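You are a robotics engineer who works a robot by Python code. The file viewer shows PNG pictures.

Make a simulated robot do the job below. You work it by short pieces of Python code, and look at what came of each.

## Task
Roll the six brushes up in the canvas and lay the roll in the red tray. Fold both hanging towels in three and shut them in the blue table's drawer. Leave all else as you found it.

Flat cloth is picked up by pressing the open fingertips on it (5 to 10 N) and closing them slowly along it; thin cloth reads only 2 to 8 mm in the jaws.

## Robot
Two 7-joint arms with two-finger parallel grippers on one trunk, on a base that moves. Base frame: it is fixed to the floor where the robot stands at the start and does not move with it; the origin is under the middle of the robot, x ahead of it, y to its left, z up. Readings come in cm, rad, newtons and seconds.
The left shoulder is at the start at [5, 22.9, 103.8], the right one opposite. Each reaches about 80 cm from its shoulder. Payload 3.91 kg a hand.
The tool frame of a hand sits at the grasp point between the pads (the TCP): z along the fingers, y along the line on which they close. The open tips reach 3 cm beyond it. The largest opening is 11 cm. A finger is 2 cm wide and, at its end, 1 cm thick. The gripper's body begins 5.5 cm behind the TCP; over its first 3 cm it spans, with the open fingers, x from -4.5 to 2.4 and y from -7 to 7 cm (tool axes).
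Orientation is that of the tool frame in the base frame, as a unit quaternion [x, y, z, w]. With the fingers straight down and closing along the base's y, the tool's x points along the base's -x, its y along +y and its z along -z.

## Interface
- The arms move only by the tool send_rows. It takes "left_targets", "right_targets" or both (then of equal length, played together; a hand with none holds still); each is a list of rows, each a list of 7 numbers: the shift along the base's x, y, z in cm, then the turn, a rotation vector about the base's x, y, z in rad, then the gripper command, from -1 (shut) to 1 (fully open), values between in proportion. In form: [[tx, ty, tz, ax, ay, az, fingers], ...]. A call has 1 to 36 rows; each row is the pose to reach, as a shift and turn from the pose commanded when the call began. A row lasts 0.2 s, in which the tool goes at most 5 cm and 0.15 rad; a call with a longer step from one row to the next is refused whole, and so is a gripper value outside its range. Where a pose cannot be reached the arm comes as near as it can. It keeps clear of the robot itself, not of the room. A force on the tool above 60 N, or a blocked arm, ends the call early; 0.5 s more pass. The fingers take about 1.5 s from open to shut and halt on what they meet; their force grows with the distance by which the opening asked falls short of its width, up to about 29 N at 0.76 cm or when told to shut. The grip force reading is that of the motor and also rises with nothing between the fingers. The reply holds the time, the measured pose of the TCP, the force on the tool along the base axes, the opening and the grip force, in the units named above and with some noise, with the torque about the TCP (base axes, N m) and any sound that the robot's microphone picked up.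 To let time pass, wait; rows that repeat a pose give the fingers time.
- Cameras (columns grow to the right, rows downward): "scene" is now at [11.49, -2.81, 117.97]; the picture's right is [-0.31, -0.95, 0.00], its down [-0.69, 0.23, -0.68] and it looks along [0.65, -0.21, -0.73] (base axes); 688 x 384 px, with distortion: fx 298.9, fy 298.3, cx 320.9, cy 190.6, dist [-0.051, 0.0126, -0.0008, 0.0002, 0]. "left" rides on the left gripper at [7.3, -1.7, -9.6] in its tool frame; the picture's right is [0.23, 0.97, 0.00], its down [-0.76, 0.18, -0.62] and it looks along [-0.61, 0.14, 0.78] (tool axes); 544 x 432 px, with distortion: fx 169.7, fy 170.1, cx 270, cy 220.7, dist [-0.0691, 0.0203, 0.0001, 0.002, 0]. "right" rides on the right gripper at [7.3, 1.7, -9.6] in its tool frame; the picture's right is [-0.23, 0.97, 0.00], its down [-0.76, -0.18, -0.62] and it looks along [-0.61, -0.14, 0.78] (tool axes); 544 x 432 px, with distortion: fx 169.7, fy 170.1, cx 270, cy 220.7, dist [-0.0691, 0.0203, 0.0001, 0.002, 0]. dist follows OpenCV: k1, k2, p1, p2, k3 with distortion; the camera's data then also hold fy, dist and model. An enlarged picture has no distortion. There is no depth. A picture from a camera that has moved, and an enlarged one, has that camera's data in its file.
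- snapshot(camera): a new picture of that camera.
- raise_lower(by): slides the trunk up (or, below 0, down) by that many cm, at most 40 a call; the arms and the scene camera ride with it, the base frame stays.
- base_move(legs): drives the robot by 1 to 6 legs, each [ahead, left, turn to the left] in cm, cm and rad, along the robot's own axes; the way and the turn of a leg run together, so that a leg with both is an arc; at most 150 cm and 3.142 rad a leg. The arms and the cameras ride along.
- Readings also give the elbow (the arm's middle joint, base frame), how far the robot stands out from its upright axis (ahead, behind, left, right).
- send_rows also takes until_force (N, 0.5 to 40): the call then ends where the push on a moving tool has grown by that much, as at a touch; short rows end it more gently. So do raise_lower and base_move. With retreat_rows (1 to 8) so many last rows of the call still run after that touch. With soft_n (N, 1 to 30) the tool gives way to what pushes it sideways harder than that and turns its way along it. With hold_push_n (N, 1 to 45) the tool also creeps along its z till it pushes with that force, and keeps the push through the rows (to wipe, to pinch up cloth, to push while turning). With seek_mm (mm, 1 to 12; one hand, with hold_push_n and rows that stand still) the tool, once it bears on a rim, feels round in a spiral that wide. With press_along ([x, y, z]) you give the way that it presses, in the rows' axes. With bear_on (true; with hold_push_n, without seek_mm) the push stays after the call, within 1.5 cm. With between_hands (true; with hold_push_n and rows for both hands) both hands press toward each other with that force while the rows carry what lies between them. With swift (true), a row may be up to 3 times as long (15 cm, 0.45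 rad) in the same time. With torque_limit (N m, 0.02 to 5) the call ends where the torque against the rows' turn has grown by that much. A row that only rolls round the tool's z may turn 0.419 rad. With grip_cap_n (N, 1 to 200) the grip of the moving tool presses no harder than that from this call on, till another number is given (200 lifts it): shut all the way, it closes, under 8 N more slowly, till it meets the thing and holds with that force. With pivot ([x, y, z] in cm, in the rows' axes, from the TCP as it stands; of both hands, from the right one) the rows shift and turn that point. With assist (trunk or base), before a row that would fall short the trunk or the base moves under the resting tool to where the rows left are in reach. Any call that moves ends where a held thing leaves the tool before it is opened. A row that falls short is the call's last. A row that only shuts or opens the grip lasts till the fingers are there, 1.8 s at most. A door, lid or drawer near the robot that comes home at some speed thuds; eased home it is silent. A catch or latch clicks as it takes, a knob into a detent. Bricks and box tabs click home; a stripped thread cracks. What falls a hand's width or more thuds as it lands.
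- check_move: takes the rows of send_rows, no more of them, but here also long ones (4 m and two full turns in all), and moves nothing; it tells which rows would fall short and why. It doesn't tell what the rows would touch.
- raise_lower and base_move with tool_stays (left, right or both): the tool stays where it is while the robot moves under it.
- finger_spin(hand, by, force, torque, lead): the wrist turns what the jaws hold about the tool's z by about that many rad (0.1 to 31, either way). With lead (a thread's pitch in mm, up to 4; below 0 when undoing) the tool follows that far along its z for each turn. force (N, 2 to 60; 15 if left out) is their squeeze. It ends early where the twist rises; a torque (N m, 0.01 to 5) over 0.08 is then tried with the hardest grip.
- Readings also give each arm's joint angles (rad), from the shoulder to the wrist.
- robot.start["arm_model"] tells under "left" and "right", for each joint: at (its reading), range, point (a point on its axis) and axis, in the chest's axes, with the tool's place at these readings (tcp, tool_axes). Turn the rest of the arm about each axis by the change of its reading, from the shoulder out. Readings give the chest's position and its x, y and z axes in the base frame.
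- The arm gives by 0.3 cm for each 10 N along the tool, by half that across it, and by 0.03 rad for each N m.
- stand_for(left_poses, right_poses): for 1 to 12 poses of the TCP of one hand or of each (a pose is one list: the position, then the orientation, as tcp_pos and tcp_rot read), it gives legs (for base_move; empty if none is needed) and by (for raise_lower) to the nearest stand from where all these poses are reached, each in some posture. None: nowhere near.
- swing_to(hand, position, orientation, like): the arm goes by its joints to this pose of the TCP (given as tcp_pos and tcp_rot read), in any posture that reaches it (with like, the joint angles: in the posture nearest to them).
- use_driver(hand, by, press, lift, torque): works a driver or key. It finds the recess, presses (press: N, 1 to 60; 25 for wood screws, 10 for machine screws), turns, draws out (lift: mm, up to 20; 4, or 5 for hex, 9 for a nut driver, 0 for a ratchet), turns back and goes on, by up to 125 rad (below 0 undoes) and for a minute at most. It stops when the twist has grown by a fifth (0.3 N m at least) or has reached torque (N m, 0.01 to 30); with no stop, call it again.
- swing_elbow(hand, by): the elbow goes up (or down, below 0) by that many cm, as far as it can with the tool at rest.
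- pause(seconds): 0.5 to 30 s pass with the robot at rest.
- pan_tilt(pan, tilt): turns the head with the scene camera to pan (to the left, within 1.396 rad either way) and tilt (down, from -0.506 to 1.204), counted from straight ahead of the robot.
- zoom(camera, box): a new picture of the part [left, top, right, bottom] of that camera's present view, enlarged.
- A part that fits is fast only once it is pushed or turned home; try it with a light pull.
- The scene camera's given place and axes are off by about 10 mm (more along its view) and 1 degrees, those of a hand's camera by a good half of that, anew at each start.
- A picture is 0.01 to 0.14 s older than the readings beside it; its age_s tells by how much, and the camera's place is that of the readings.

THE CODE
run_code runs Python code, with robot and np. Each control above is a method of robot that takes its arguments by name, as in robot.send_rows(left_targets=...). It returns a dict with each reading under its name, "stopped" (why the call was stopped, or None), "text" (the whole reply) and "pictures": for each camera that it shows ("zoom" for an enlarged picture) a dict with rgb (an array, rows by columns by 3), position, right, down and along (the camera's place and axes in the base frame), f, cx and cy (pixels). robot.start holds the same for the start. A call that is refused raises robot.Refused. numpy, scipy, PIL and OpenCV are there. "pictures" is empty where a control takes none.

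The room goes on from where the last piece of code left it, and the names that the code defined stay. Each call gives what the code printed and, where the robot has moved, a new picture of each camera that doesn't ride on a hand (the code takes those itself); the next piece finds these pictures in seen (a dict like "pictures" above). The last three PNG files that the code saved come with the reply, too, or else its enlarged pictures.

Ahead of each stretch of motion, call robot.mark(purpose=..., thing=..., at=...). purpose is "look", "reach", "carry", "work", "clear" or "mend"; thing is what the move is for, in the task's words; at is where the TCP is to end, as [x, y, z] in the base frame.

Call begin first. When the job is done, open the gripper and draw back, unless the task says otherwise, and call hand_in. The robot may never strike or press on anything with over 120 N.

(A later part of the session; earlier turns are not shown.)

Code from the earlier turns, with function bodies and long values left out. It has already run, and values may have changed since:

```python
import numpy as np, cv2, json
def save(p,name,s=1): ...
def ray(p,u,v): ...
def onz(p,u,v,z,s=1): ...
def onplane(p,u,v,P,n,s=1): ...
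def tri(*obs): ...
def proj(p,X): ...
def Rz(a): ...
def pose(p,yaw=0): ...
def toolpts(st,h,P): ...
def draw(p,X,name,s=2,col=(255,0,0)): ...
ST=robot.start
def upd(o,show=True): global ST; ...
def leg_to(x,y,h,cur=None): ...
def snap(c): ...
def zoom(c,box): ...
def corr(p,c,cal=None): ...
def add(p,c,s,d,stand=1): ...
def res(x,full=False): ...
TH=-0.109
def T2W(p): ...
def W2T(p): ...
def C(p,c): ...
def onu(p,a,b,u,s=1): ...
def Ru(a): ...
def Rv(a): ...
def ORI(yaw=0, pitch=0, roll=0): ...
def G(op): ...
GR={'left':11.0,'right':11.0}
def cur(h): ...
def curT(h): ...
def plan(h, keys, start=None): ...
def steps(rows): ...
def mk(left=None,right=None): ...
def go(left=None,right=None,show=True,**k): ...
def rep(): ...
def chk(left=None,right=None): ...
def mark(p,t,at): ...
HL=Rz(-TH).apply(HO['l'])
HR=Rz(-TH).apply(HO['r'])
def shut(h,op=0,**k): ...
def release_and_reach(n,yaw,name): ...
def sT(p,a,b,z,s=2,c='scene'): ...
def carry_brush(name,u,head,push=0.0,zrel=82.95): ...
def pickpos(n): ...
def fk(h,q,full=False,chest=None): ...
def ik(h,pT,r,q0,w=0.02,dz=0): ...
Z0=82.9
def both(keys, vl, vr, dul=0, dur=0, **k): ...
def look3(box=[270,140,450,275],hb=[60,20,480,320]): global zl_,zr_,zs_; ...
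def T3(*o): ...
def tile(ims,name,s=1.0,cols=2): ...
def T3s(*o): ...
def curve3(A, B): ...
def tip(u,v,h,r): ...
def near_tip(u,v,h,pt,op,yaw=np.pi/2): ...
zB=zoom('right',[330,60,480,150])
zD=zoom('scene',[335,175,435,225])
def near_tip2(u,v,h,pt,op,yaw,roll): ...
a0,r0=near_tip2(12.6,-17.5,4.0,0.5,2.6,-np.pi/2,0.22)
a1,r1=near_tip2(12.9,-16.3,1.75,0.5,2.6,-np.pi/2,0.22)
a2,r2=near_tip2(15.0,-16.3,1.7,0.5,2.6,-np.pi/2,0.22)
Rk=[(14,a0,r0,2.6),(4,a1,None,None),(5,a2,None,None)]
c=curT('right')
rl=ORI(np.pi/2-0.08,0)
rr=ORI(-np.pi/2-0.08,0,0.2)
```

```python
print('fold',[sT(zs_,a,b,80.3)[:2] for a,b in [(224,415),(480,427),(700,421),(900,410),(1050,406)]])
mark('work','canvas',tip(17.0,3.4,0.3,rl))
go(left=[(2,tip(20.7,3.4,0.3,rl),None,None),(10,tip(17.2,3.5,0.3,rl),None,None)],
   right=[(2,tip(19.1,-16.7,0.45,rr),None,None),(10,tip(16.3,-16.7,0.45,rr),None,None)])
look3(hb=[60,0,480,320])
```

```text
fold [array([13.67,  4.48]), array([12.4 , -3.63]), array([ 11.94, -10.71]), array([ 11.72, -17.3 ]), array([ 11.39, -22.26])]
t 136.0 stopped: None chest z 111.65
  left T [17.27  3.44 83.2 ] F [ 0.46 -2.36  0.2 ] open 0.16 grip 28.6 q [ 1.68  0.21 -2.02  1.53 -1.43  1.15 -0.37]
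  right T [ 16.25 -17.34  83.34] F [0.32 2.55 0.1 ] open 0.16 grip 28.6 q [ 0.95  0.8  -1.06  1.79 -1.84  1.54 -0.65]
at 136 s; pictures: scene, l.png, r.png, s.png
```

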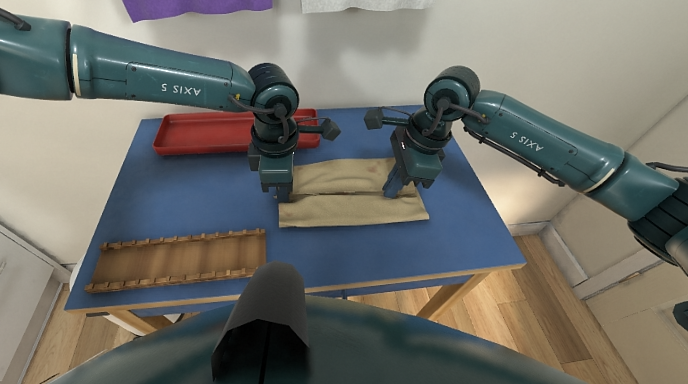

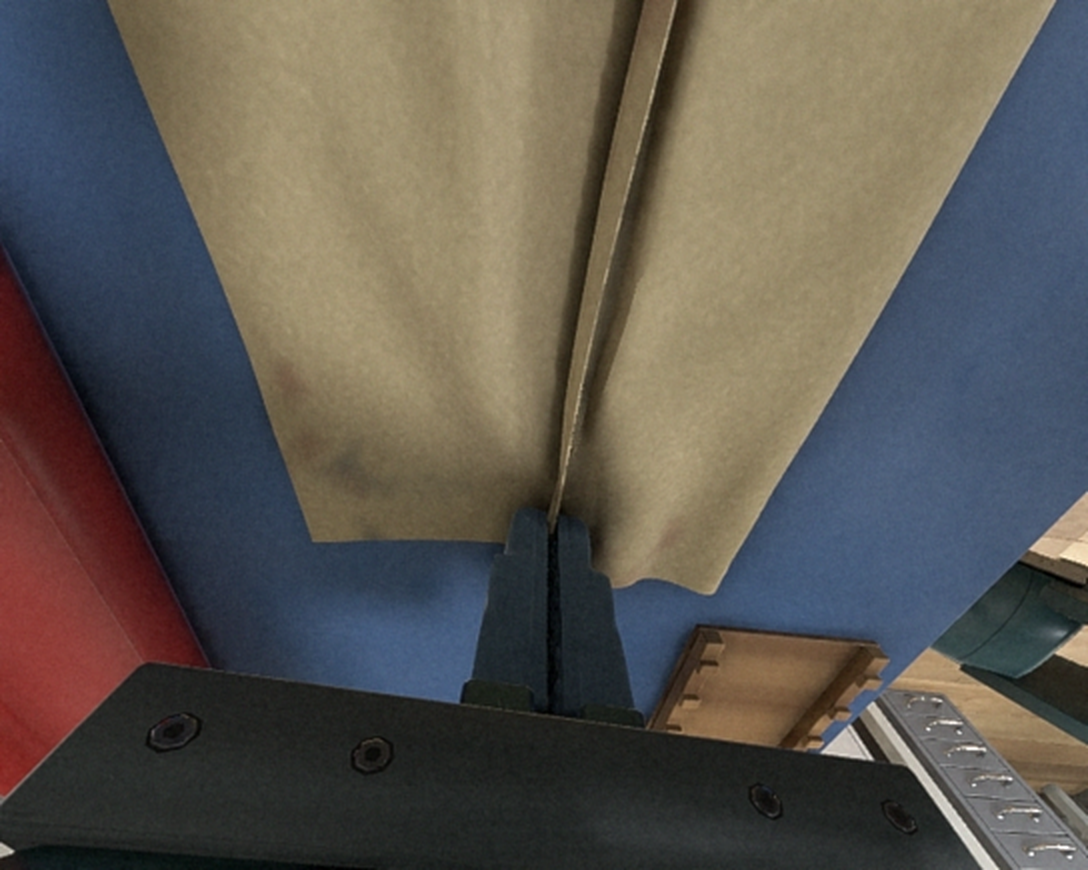

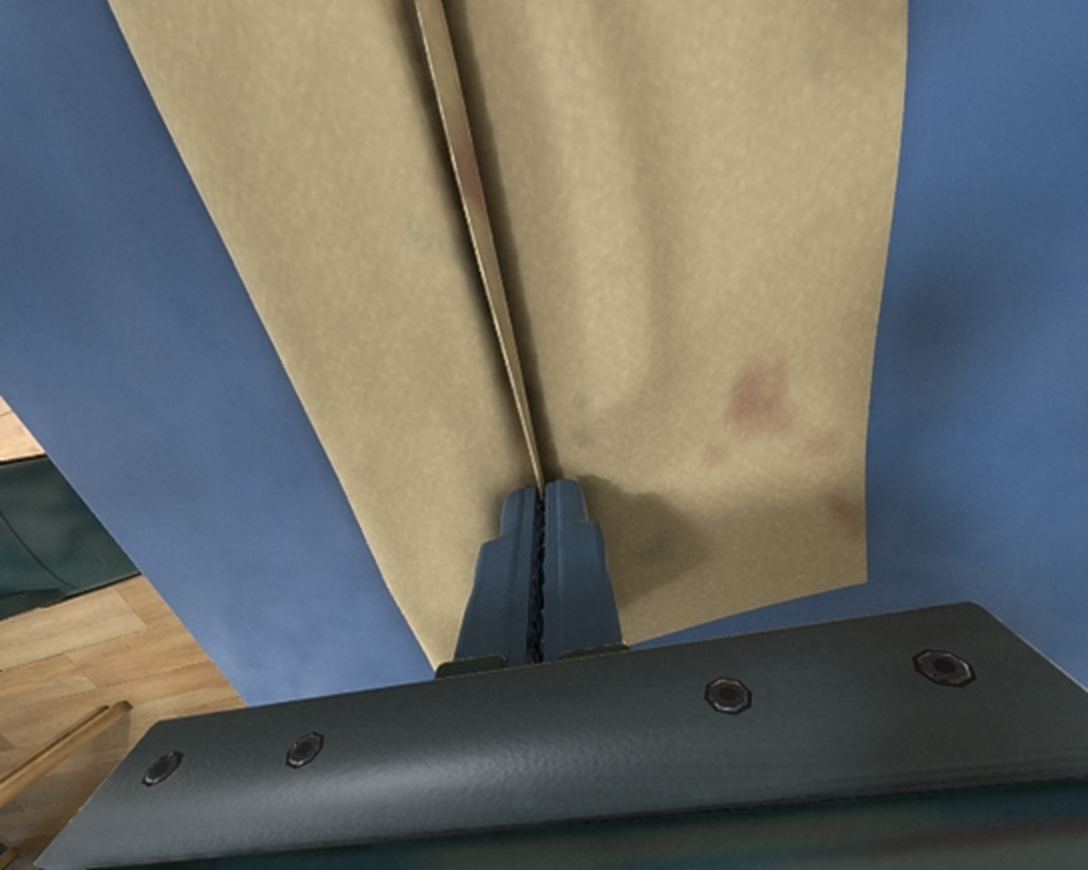

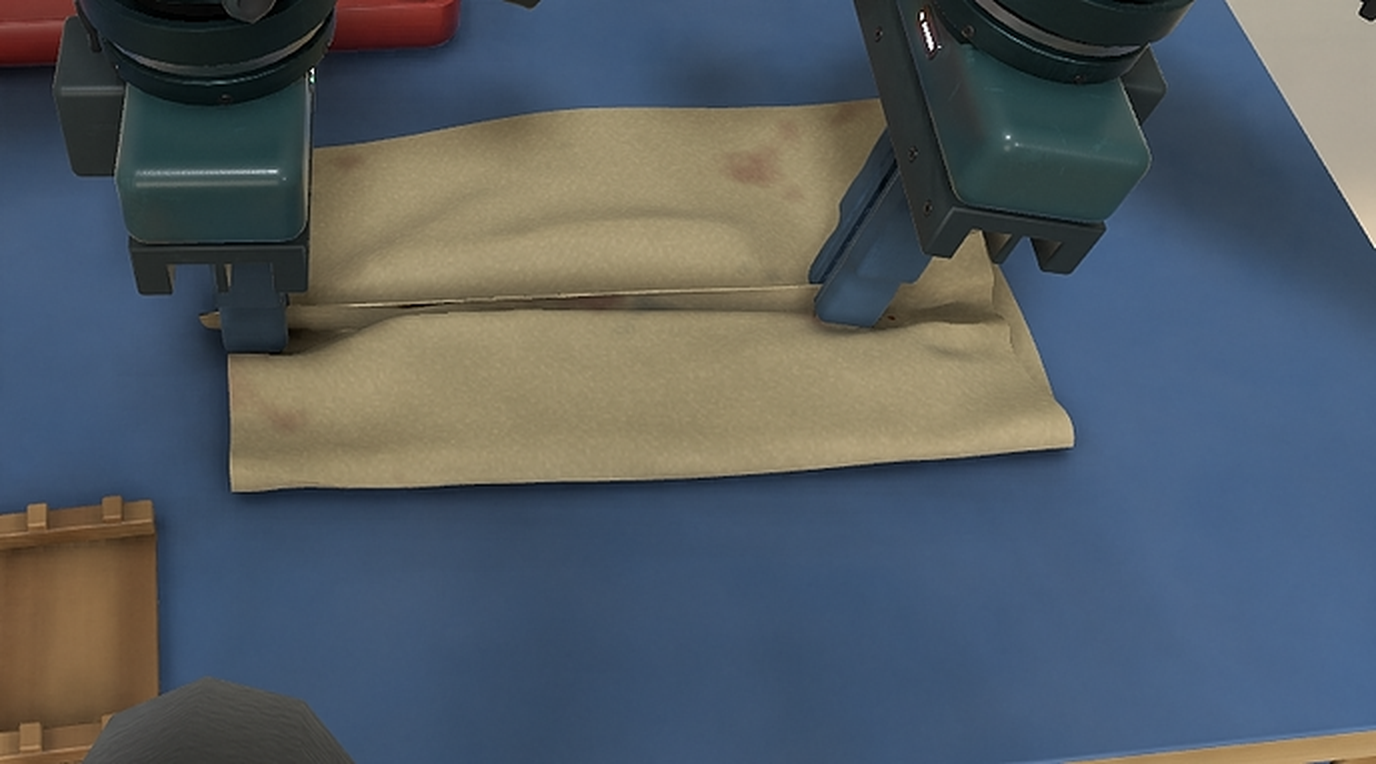

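```python
print('fold',[sT(zs_,a,b,80.3)[:2] for a,b in [(232,491),(480,486),(700,477),(900,460),(1072,446)]])
print('far',[sT(zs_,a,b,79.8)[:2] for a,b in [(320,147),(570,109),(750,107),(880,99)]],sT(zl_,311,541,79.8,2,'left'),sT(zr_,866,582,79.8,2,'right'))
# near finger inner corner (u,v,h)
aL0,rL0=near_tip2(17.5,3.3,2.6,-0.1,2.0,np.pi/2-0.05,-0.1)
aL1,rL1=near_tip2(19.0,-1.7,2.0,-0.1,2.0,np.pi/2-0.05,-0.3)
aL2,rL2=near_tip2(18.7,-1.7,0.75,-0.1,2.0,np.pi/2-0.05,-0.3)
aR1,rR1=near_tip2(16.2,-16.7,0.6,-0.1,2.0,-np.pi/2-0.05,0.28)
Lk=[(3,curT('left')+[0.6,-0.2,0.1],None,1.6),(3,aL0,rL0,2.0),(5,aL1,rL1,None),(3,aL2,None,None)]
Rk=[(3,curT('right')+[0.6,0,0.1],None,1.6),(3,aR1,rR1,2.0),(8,None,None,None)]
chk(left=Lk,right=Rk)
mark('work','canvas',aL2)
go(left=Lk,right=Rk)
look3(hb=[60,0,480,320])
```

```text
fold [array([10.8,  4.3]), array([10.22, -3.36]), array([  9.86, -10.28]), array([  9.85, -16.76]), array([  9.82, -22.44])]
far [array([25.67,  0.7 ]), array([26.79, -8.82]), array([ 26.28, -15.68]), array([ 26.25, -20.77])] [25.29  4.99 79.8 ] [ 26.12 -22.26  79.8 ]
left_targets 14 (np.float64(1.37), np.float64(0.047))
right_targets 14 (np.float64(0.29), np.float64(0.045))
every row is in reach
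t 139.2 stopped: None chest z 111.65
  left T [19.99 -0.88 83.41] F [ 0.58 -0.74 -0.6 ] open 2.02 grip 0.0 q [ 1.54  0.23 -1.86  1.33 -1.28  1.06 -0.61]
  right T [ 17.49 -17.54  83.3 ] F [-0.01  0.1  -0.2 ] open 1.88 grip 0.1 q [ 0.96  0.76 -1.04  1.64 -1.72  1.57 -0.79]
at 139 s; pictures: scene, l.png, r.png, s.png
```

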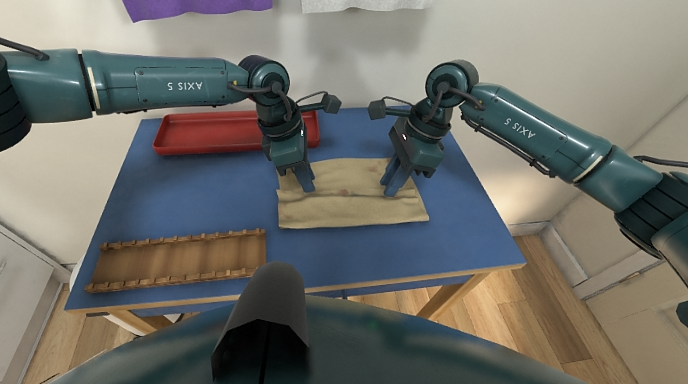

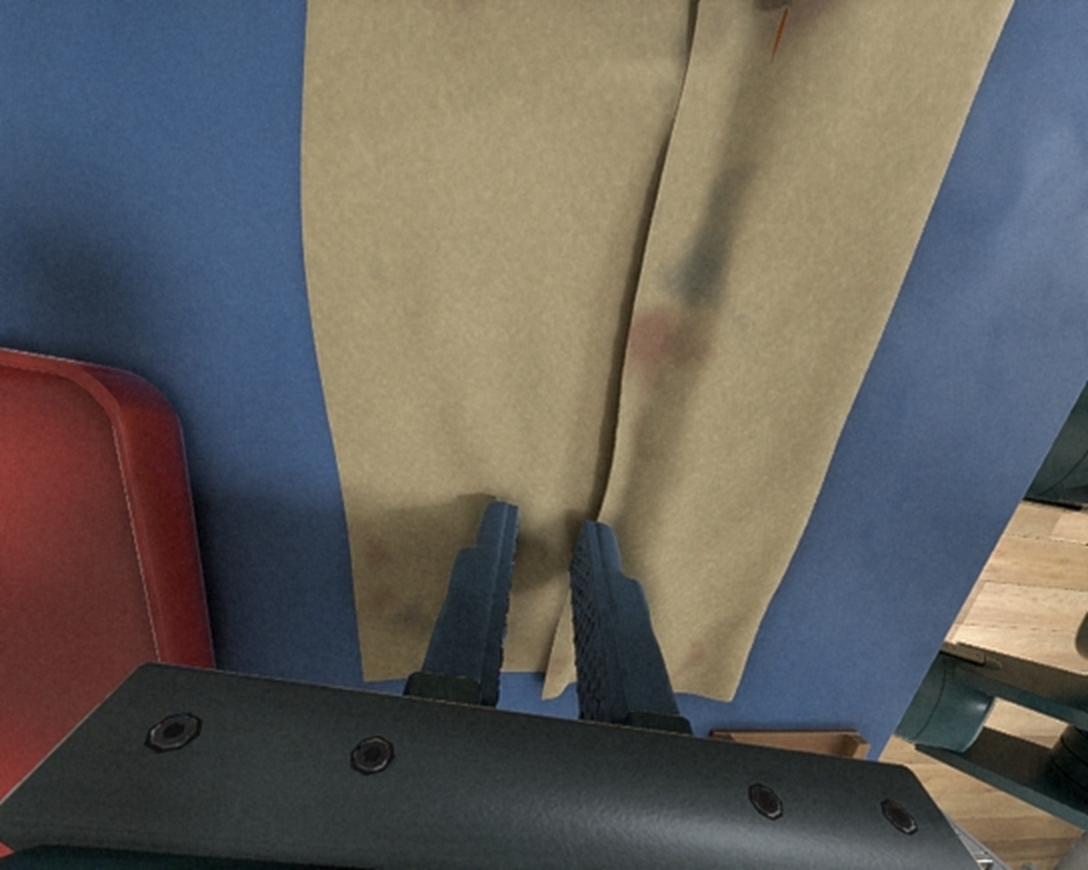

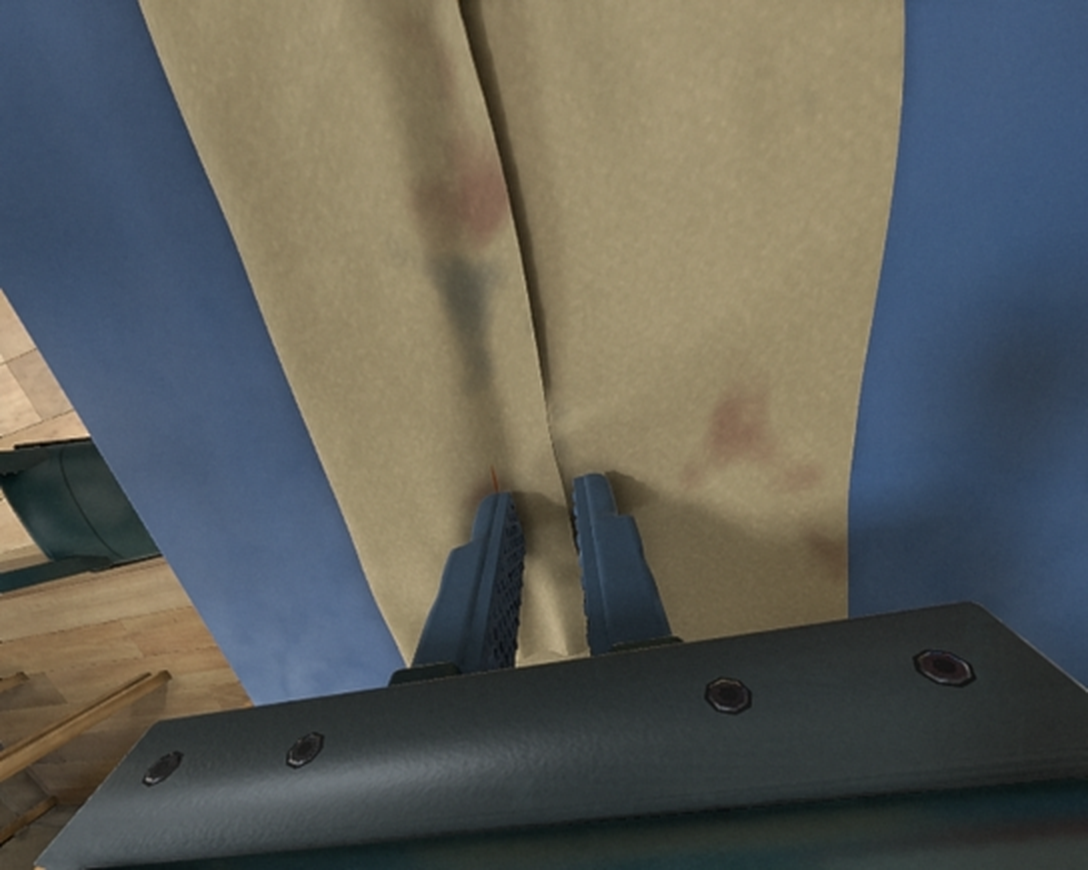

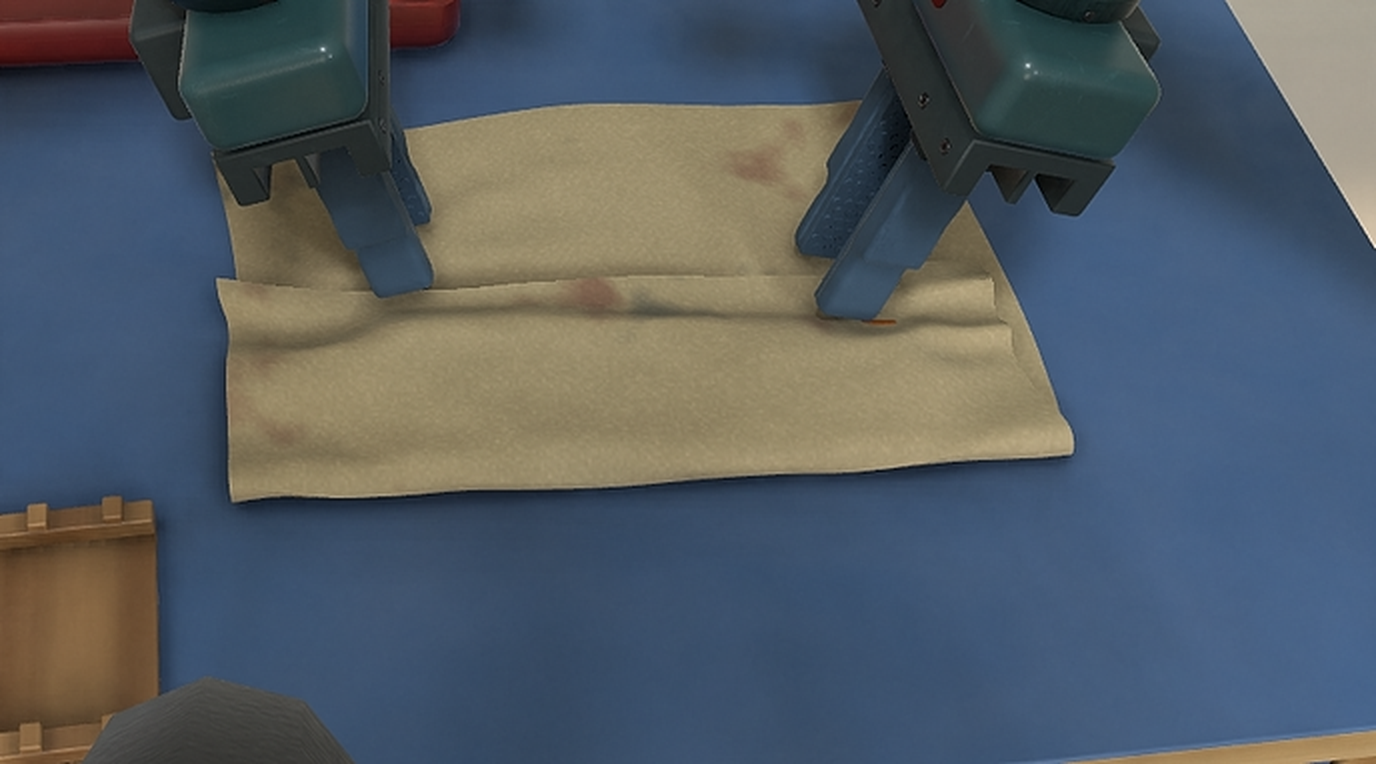

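```python
aL,rL=near_tip2(17.3,-1.7,0.6,-0.07,2.0,np.pi/2-0.03,-0.3)
aR,rR=near_tip2(16.3,-16.7,0.6,-0.07,1.9,-np.pi/2-0.03,0.28)
go(left=[(4,aL,rL,None)],right=[(4,aR,rR,None)],show=False)
GR['right']=1.9
go(left=[(4,None,None,2.0),(12,None,None,5.2)],right=[(4,None,None,1.9),(12,None,None,4.7)],hold_push_n=5)
look3(hb=[60,0,480,320])
```

```text
t 144.2 stopped: None chest z 111.68
  left T [18.41 -1.04 83.1 ] F [-1.13 -1.63  6.1 ] open 5.19 grip 0.1 q [ 1.55  0.26 -1.88  1.44 -1.34  1.   -0.5 ]
  right T [ 17.43 -17.43  83.1 ] F [-0.17 -0.32  4.9 ] open 4.72 grip 0.1 q [ 0.95  0.77 -1.03  1.66 -1.74  1.54 -0.81]
at 144 s; pictures: scene, l.png, r.png, s.png
```

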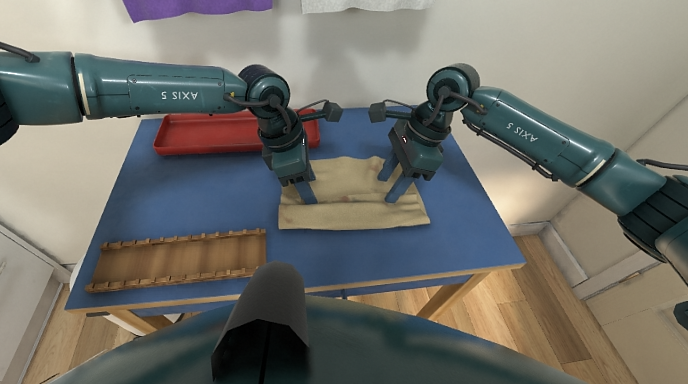

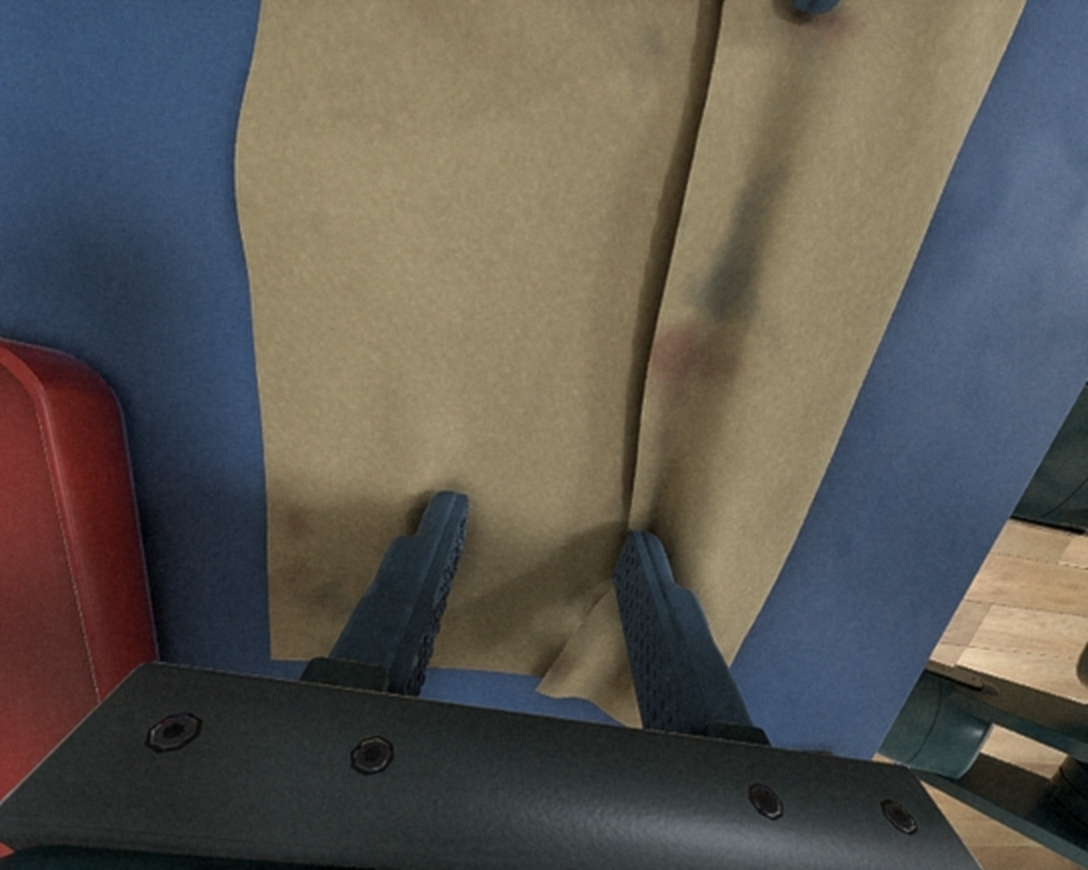

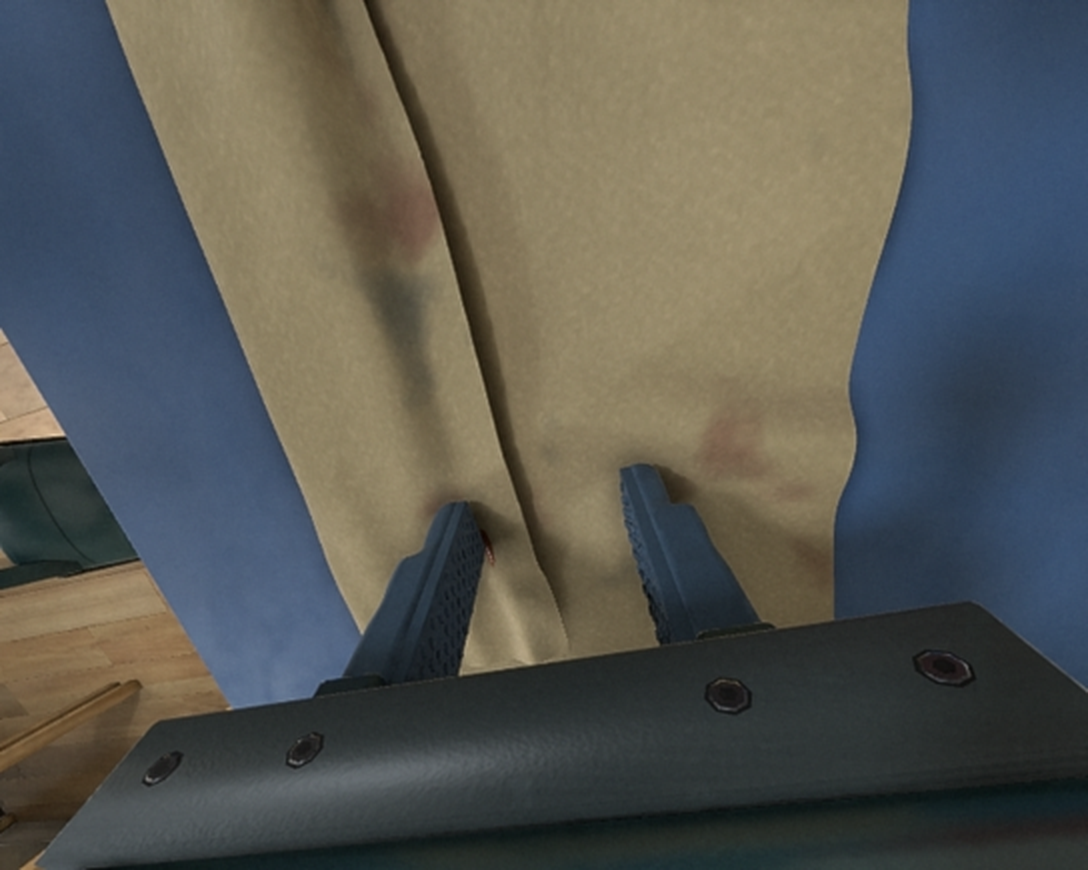

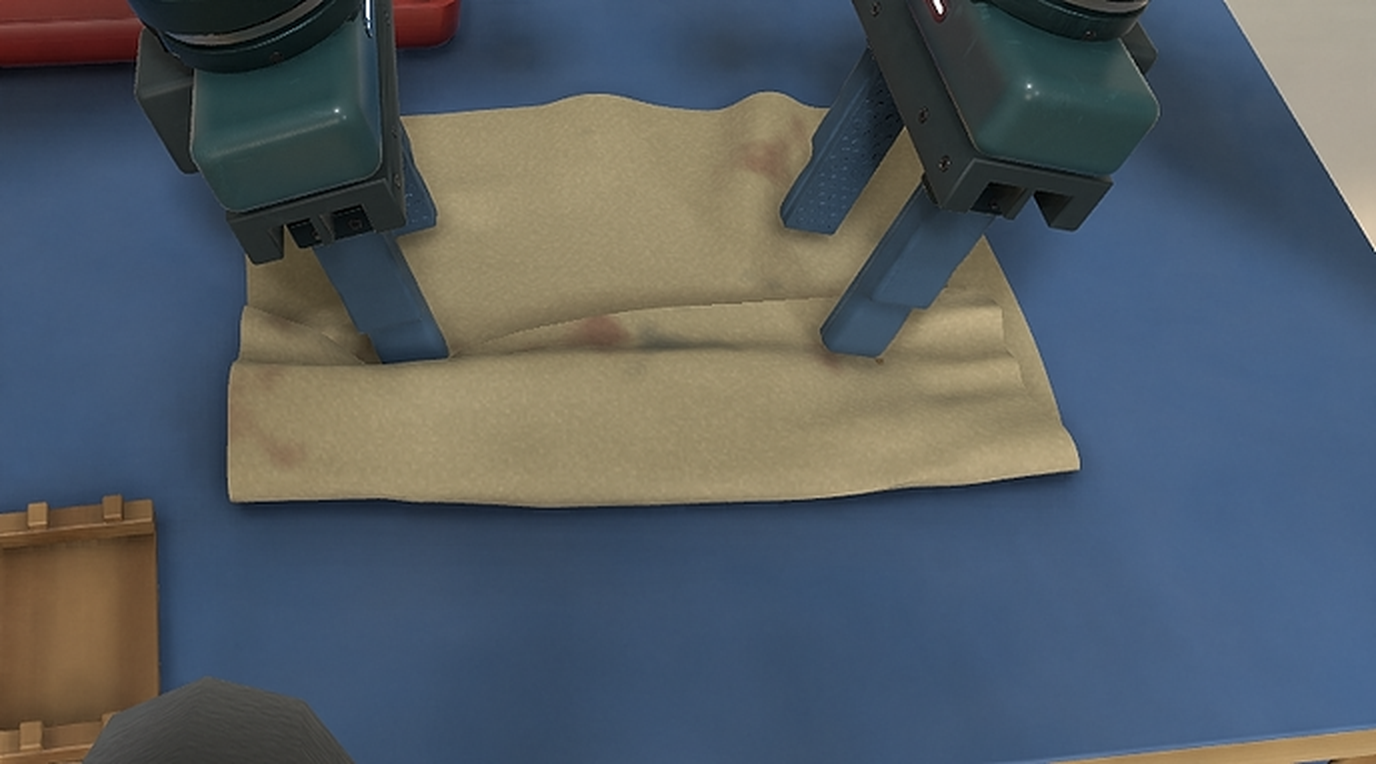

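```python
print('fold',[sT(zs_,a,b,80.3)[:2] for a,b in [(230,500),(400,499),(560,507),(800,499),(950,484),(1079,468)]])
print('far L',sT(zl_,272,659,79.8,2,'left'),sT(zl_,265,450,79.8,2,'left'),sT(zl_,236,160,79.8,2,'left'),'R',sT(zr_,834,600,79.8,2,'right'),sT(zr_,850,380,79.8,2,'right'))
print('red spot',T3s((zl_,'left',682,347,2),(zr_,'right',402,212,2)),'blue',T3s((zl_,'left',722,295,2),(zr_,'right',398,292,2)))
print('near fingers',W2T(toolpts(ST,'left',[[0,3.6,3],[0,-3.1,3]])),W2T(toolpts(ST,'right',[[0,-3.35,3],[0,2.9,3]])))
save(zoom('right',[210,170,310,250]),'a.png',2);save(zoom('scene',[360,180,440,235]),'b.png',2)
```

```text
fold [array([10.45,  4.39]), array([ 9.96, -0.83]), array([ 9.18, -5.73]), array([  8.72, -13.24]), array([  8.78, -18.1 ]), array([  8.95, -22.4 ])]
far L [27.16  3.89 79.8 ] [26.91 -3.35 79.8 ] [27.1  -9.99 79.8 ] R [ 25.82 -21.23  79.8 ] [ 26.   -14.62  79.8 ]
red spot (array([15.24, -8.21, 80.34]), 0.02) blue (array([14.42, -9.71, 80.2 ]), 0.05)
near fingers [[14.63 -1.78 80.44]
 [21.31 -2.09 80.08]] [[ 13.88 -16.55  80.48]
 [ 20.12 -16.62  80.01]]
at 144 s; pictures: a.png, b.png
```

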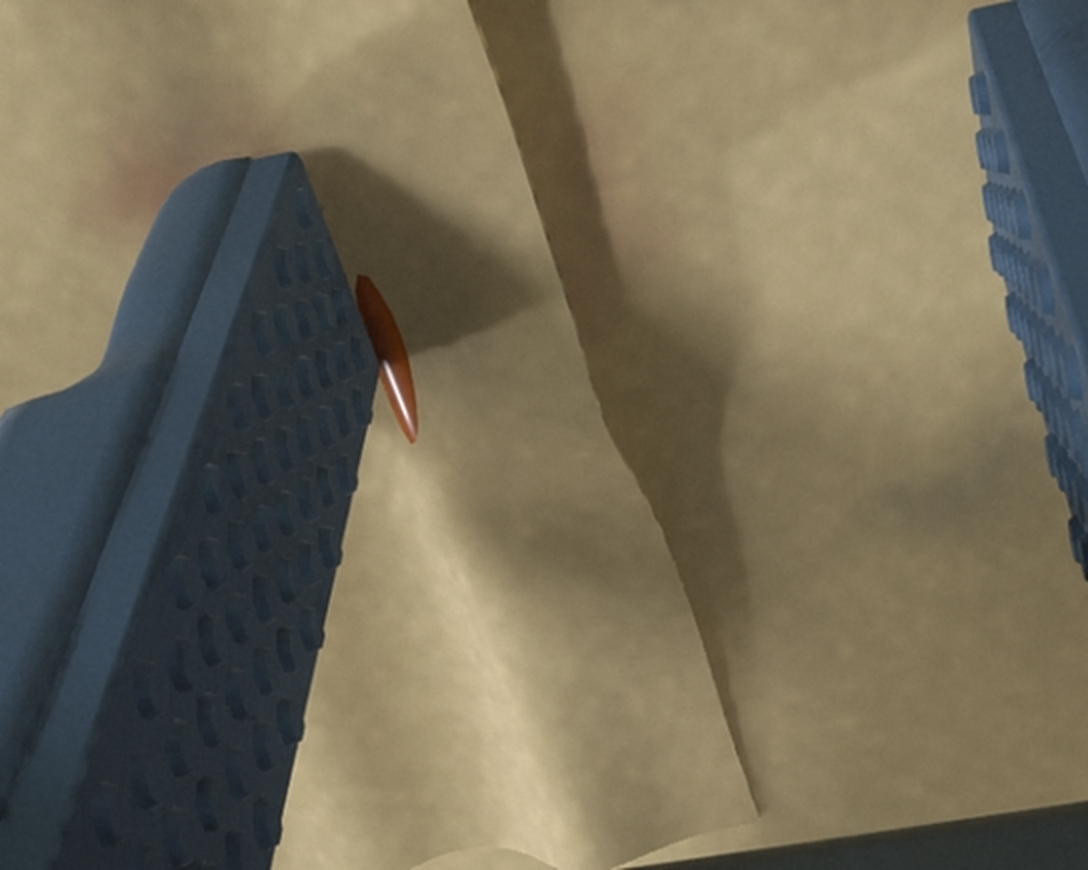

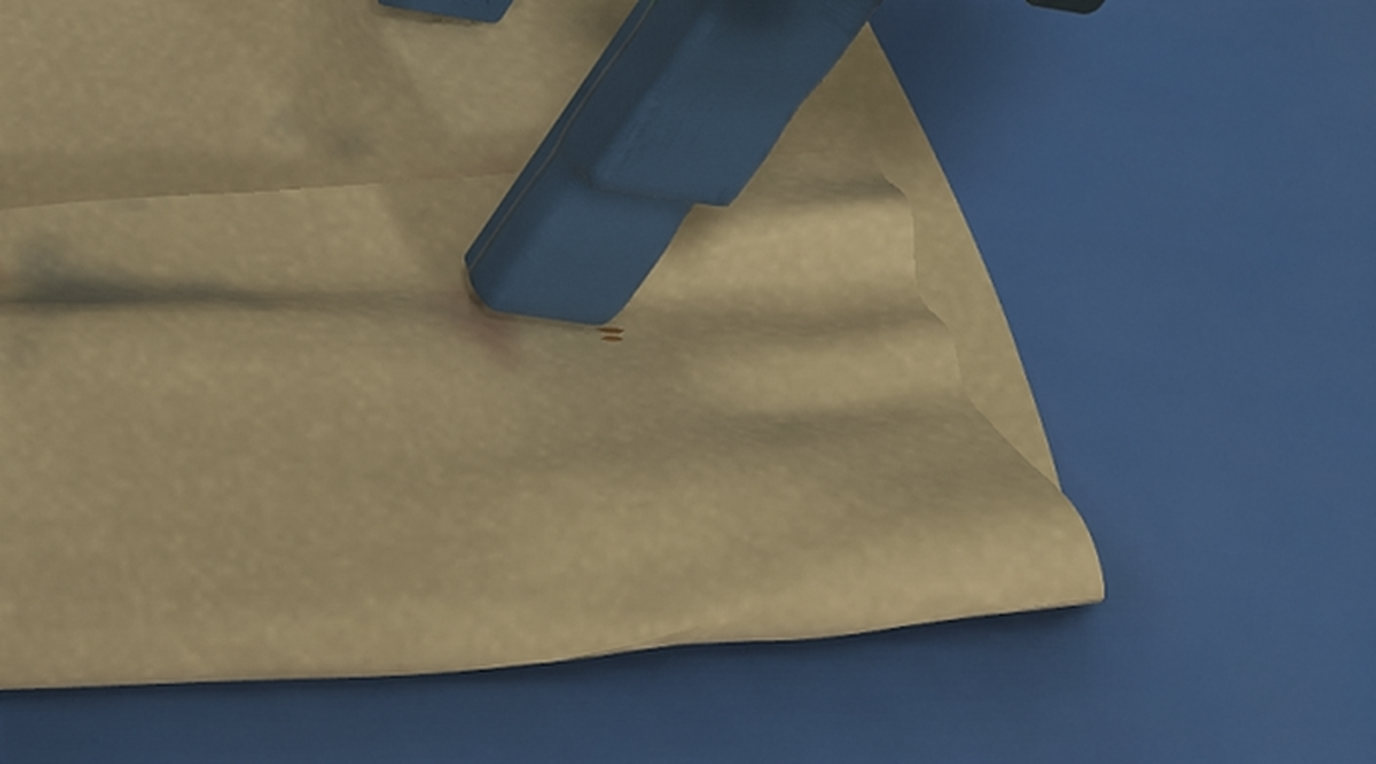

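```python
cl,cr=curT('left'),curT('right')
rl=ORI(np.pi/2-0.03);rr=ORI(-np.pi/2-0.03)
mark('reach','canvas',[25.0,1.9,Z0+2.5])
go(left=[(3,cl+[0.5,0.3,2.6],None,None),(7,[25.0,1.9,Z0+2.5],rl,3.2)],right=[(3,cr+[0.5,-0.3,2.6],None,None),(7,[24.0,-20.1,Z0+2.5],rr,3.2)])
look3(hb=[60,0,480,320])
```

```text
t 146.9 stopped: None chest z 111.67
  left T [24.97  1.98 85.1 ] F [-0.11  0.09 -0.4 ] open 3.23 grip 0.1 q [ 1.62  0.08 -1.94  1.1  -1.35  1.28 -0.6 ]
  right T [ 23.96 -20.09  85.13] F [-0.12  0.19 -0.1 ] open 3.09 grip 0.0 q [ 1.15  0.63 -1.15  1.44 -1.93  1.68 -0.84]
at 147 s; pictures: scene, l.png, r.png, s.png
```

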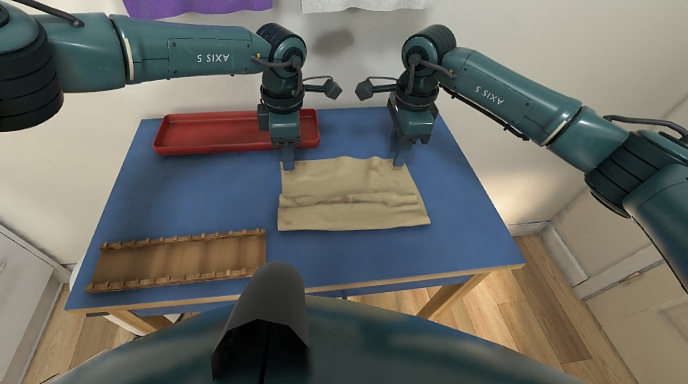

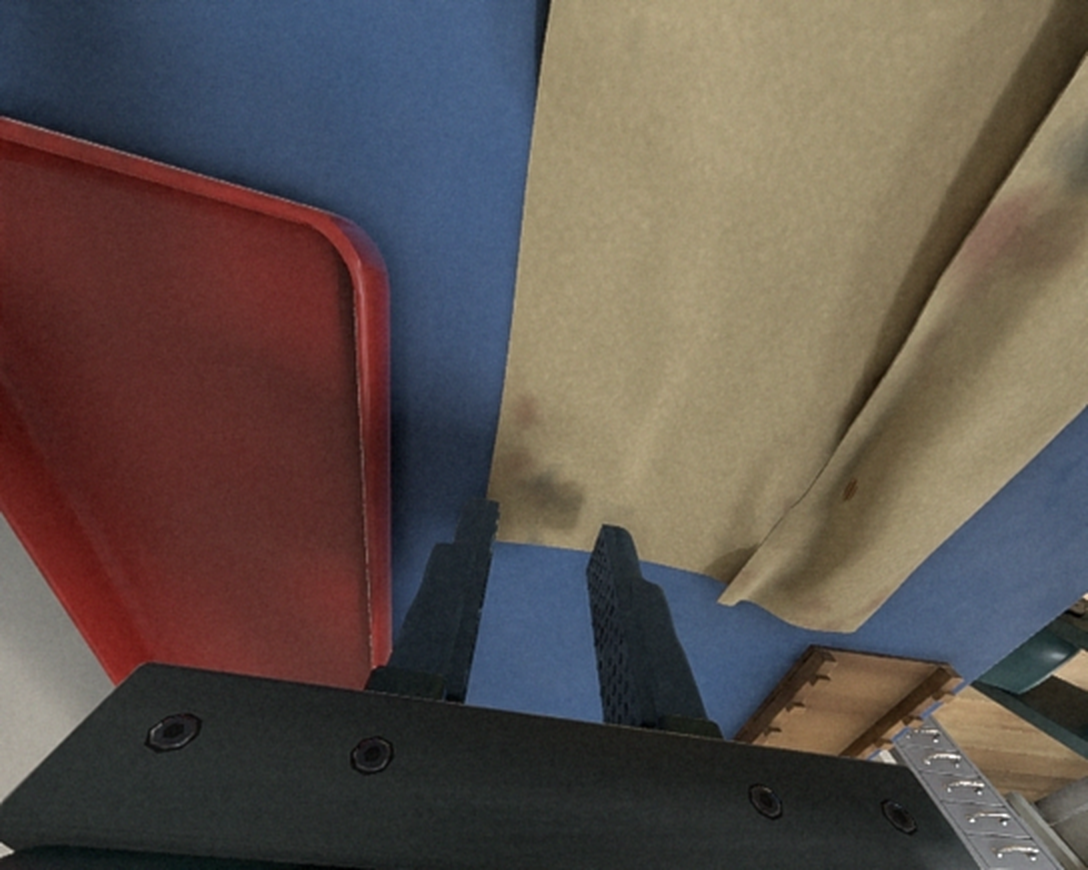

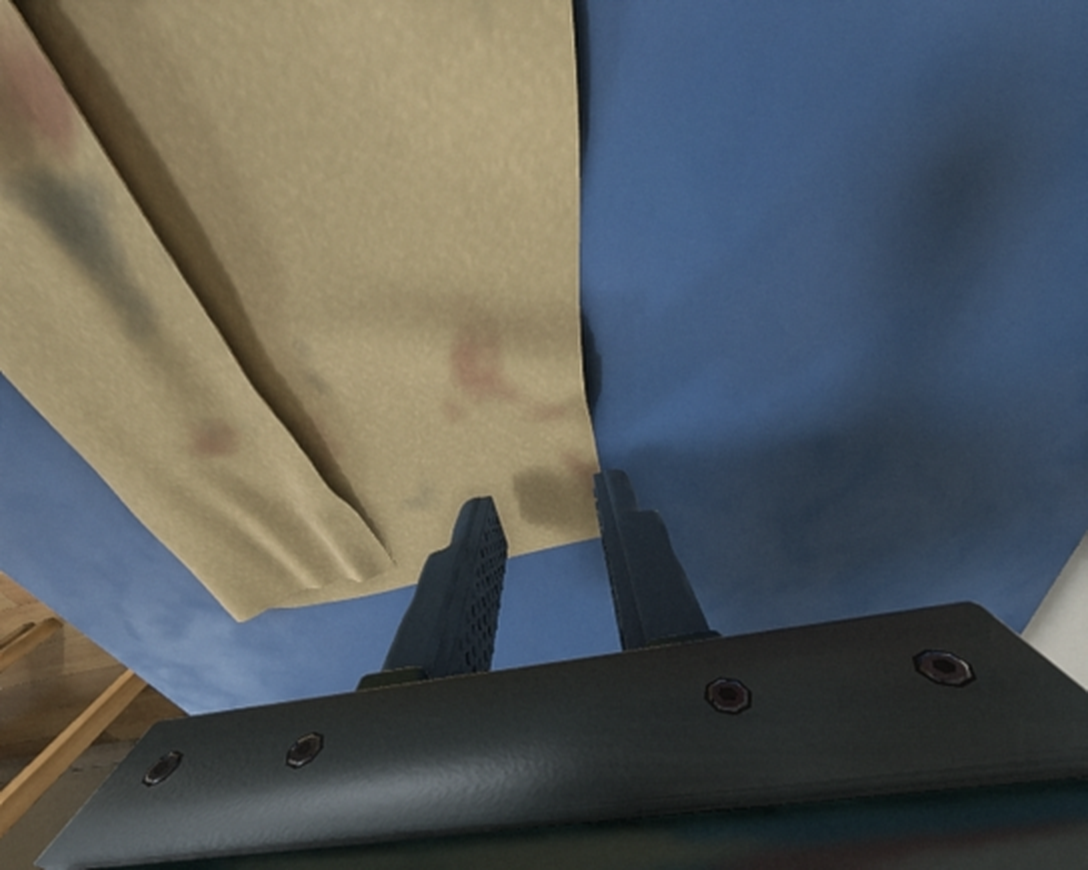

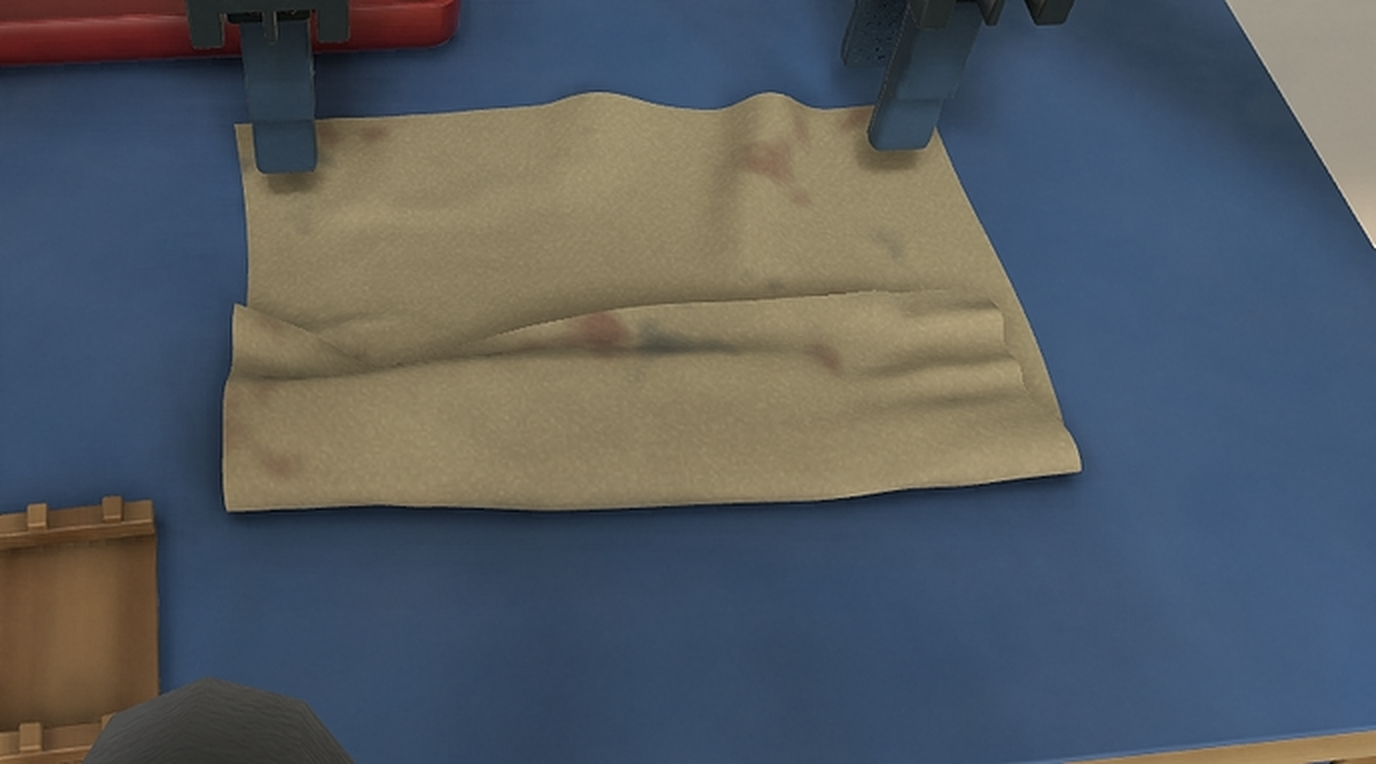

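```python
eL=[sT(zl_,a,b,79.8,2,'left')[:2] for a,b in [(488,500),(497,430),(510,330),(540,546),(700,572)]];eR=[sT(zr_,a,b,79.8,2,'right')[:2] for a,b in [(600,470),(590,410),(580,280),(560,545),(420,584)]]
print(eL,eR)
uL=eL[0][0]-0.45-1.6-HL[0];uR=eR[0][0]-0.45-1.6-HR[0];print(uL,uR)
mark('work','canvas',[uL,1.9,Z0])
go(left=[(4,[uL,1.9,Z0+0.3],None,3.2)],right=[(4,[uR,-20.0,Z0+0.3],None,3.1)],show=False)
go(left=[(4,None,None,None)],right=[(4,None,None,None)],hold_push_n=7)
save(zoom('left',[170,120,370,280]),'a.png',1);
go(left=[(10,None,None,0),(1,None,None,0)],right=[(10,None,None,0),(1,None,None,0)],hold_push_n=7)
look3(hb=[60,0,480,320])
```

```text
[array([27.11,  2.15]), array([27.09, -0.48]), array([27.07, -3.4 ]), array([24.82,  3.77]), array([17.87,  3.72])] [array([ 25.84, -19.96]), array([ 25.87, -17.86]), array([ 26.22, -14.45]), array([ 23.74, -22.69]), array([ 17.38, -23.12])]
24.975716986119682 23.859582610841805
t 149.1 stopped: None chest z 111.71
  left T [25.01  1.89 82.82] F [-0.54  0.34  6.6 ] open 3.23 grip 0.0 q [ 1.58  0.07 -1.96  1.07 -1.37  1.24 -0.61]
  right T [ 23.9  -19.96  82.82] F [-0.43 -0.65  9.6 ] open 3.09 grip 0.2 q [ 1.11  0.62 -1.17  1.41 -1.96  1.63 -0.85]
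t 153.4 stopped: None chest z 111.68
  left T [25.03  1.82 82.83] F [-0.43 -0.65  7.  ] open 0.2 grip 28.8 q [ 1.58  0.07 -1.95  1.07 -1.37  1.24 -0.61]
  right T [ 23.84 -19.97  82.8 ] F [-0.85 -0.5   6.2 ] open 0.16 grip 19.3 q [ 1.11  0.62 -1.17  1.42 -1.96  1.63 -0.85]
at 153 s; pictures: scene, l.png, r.png, s.png
```

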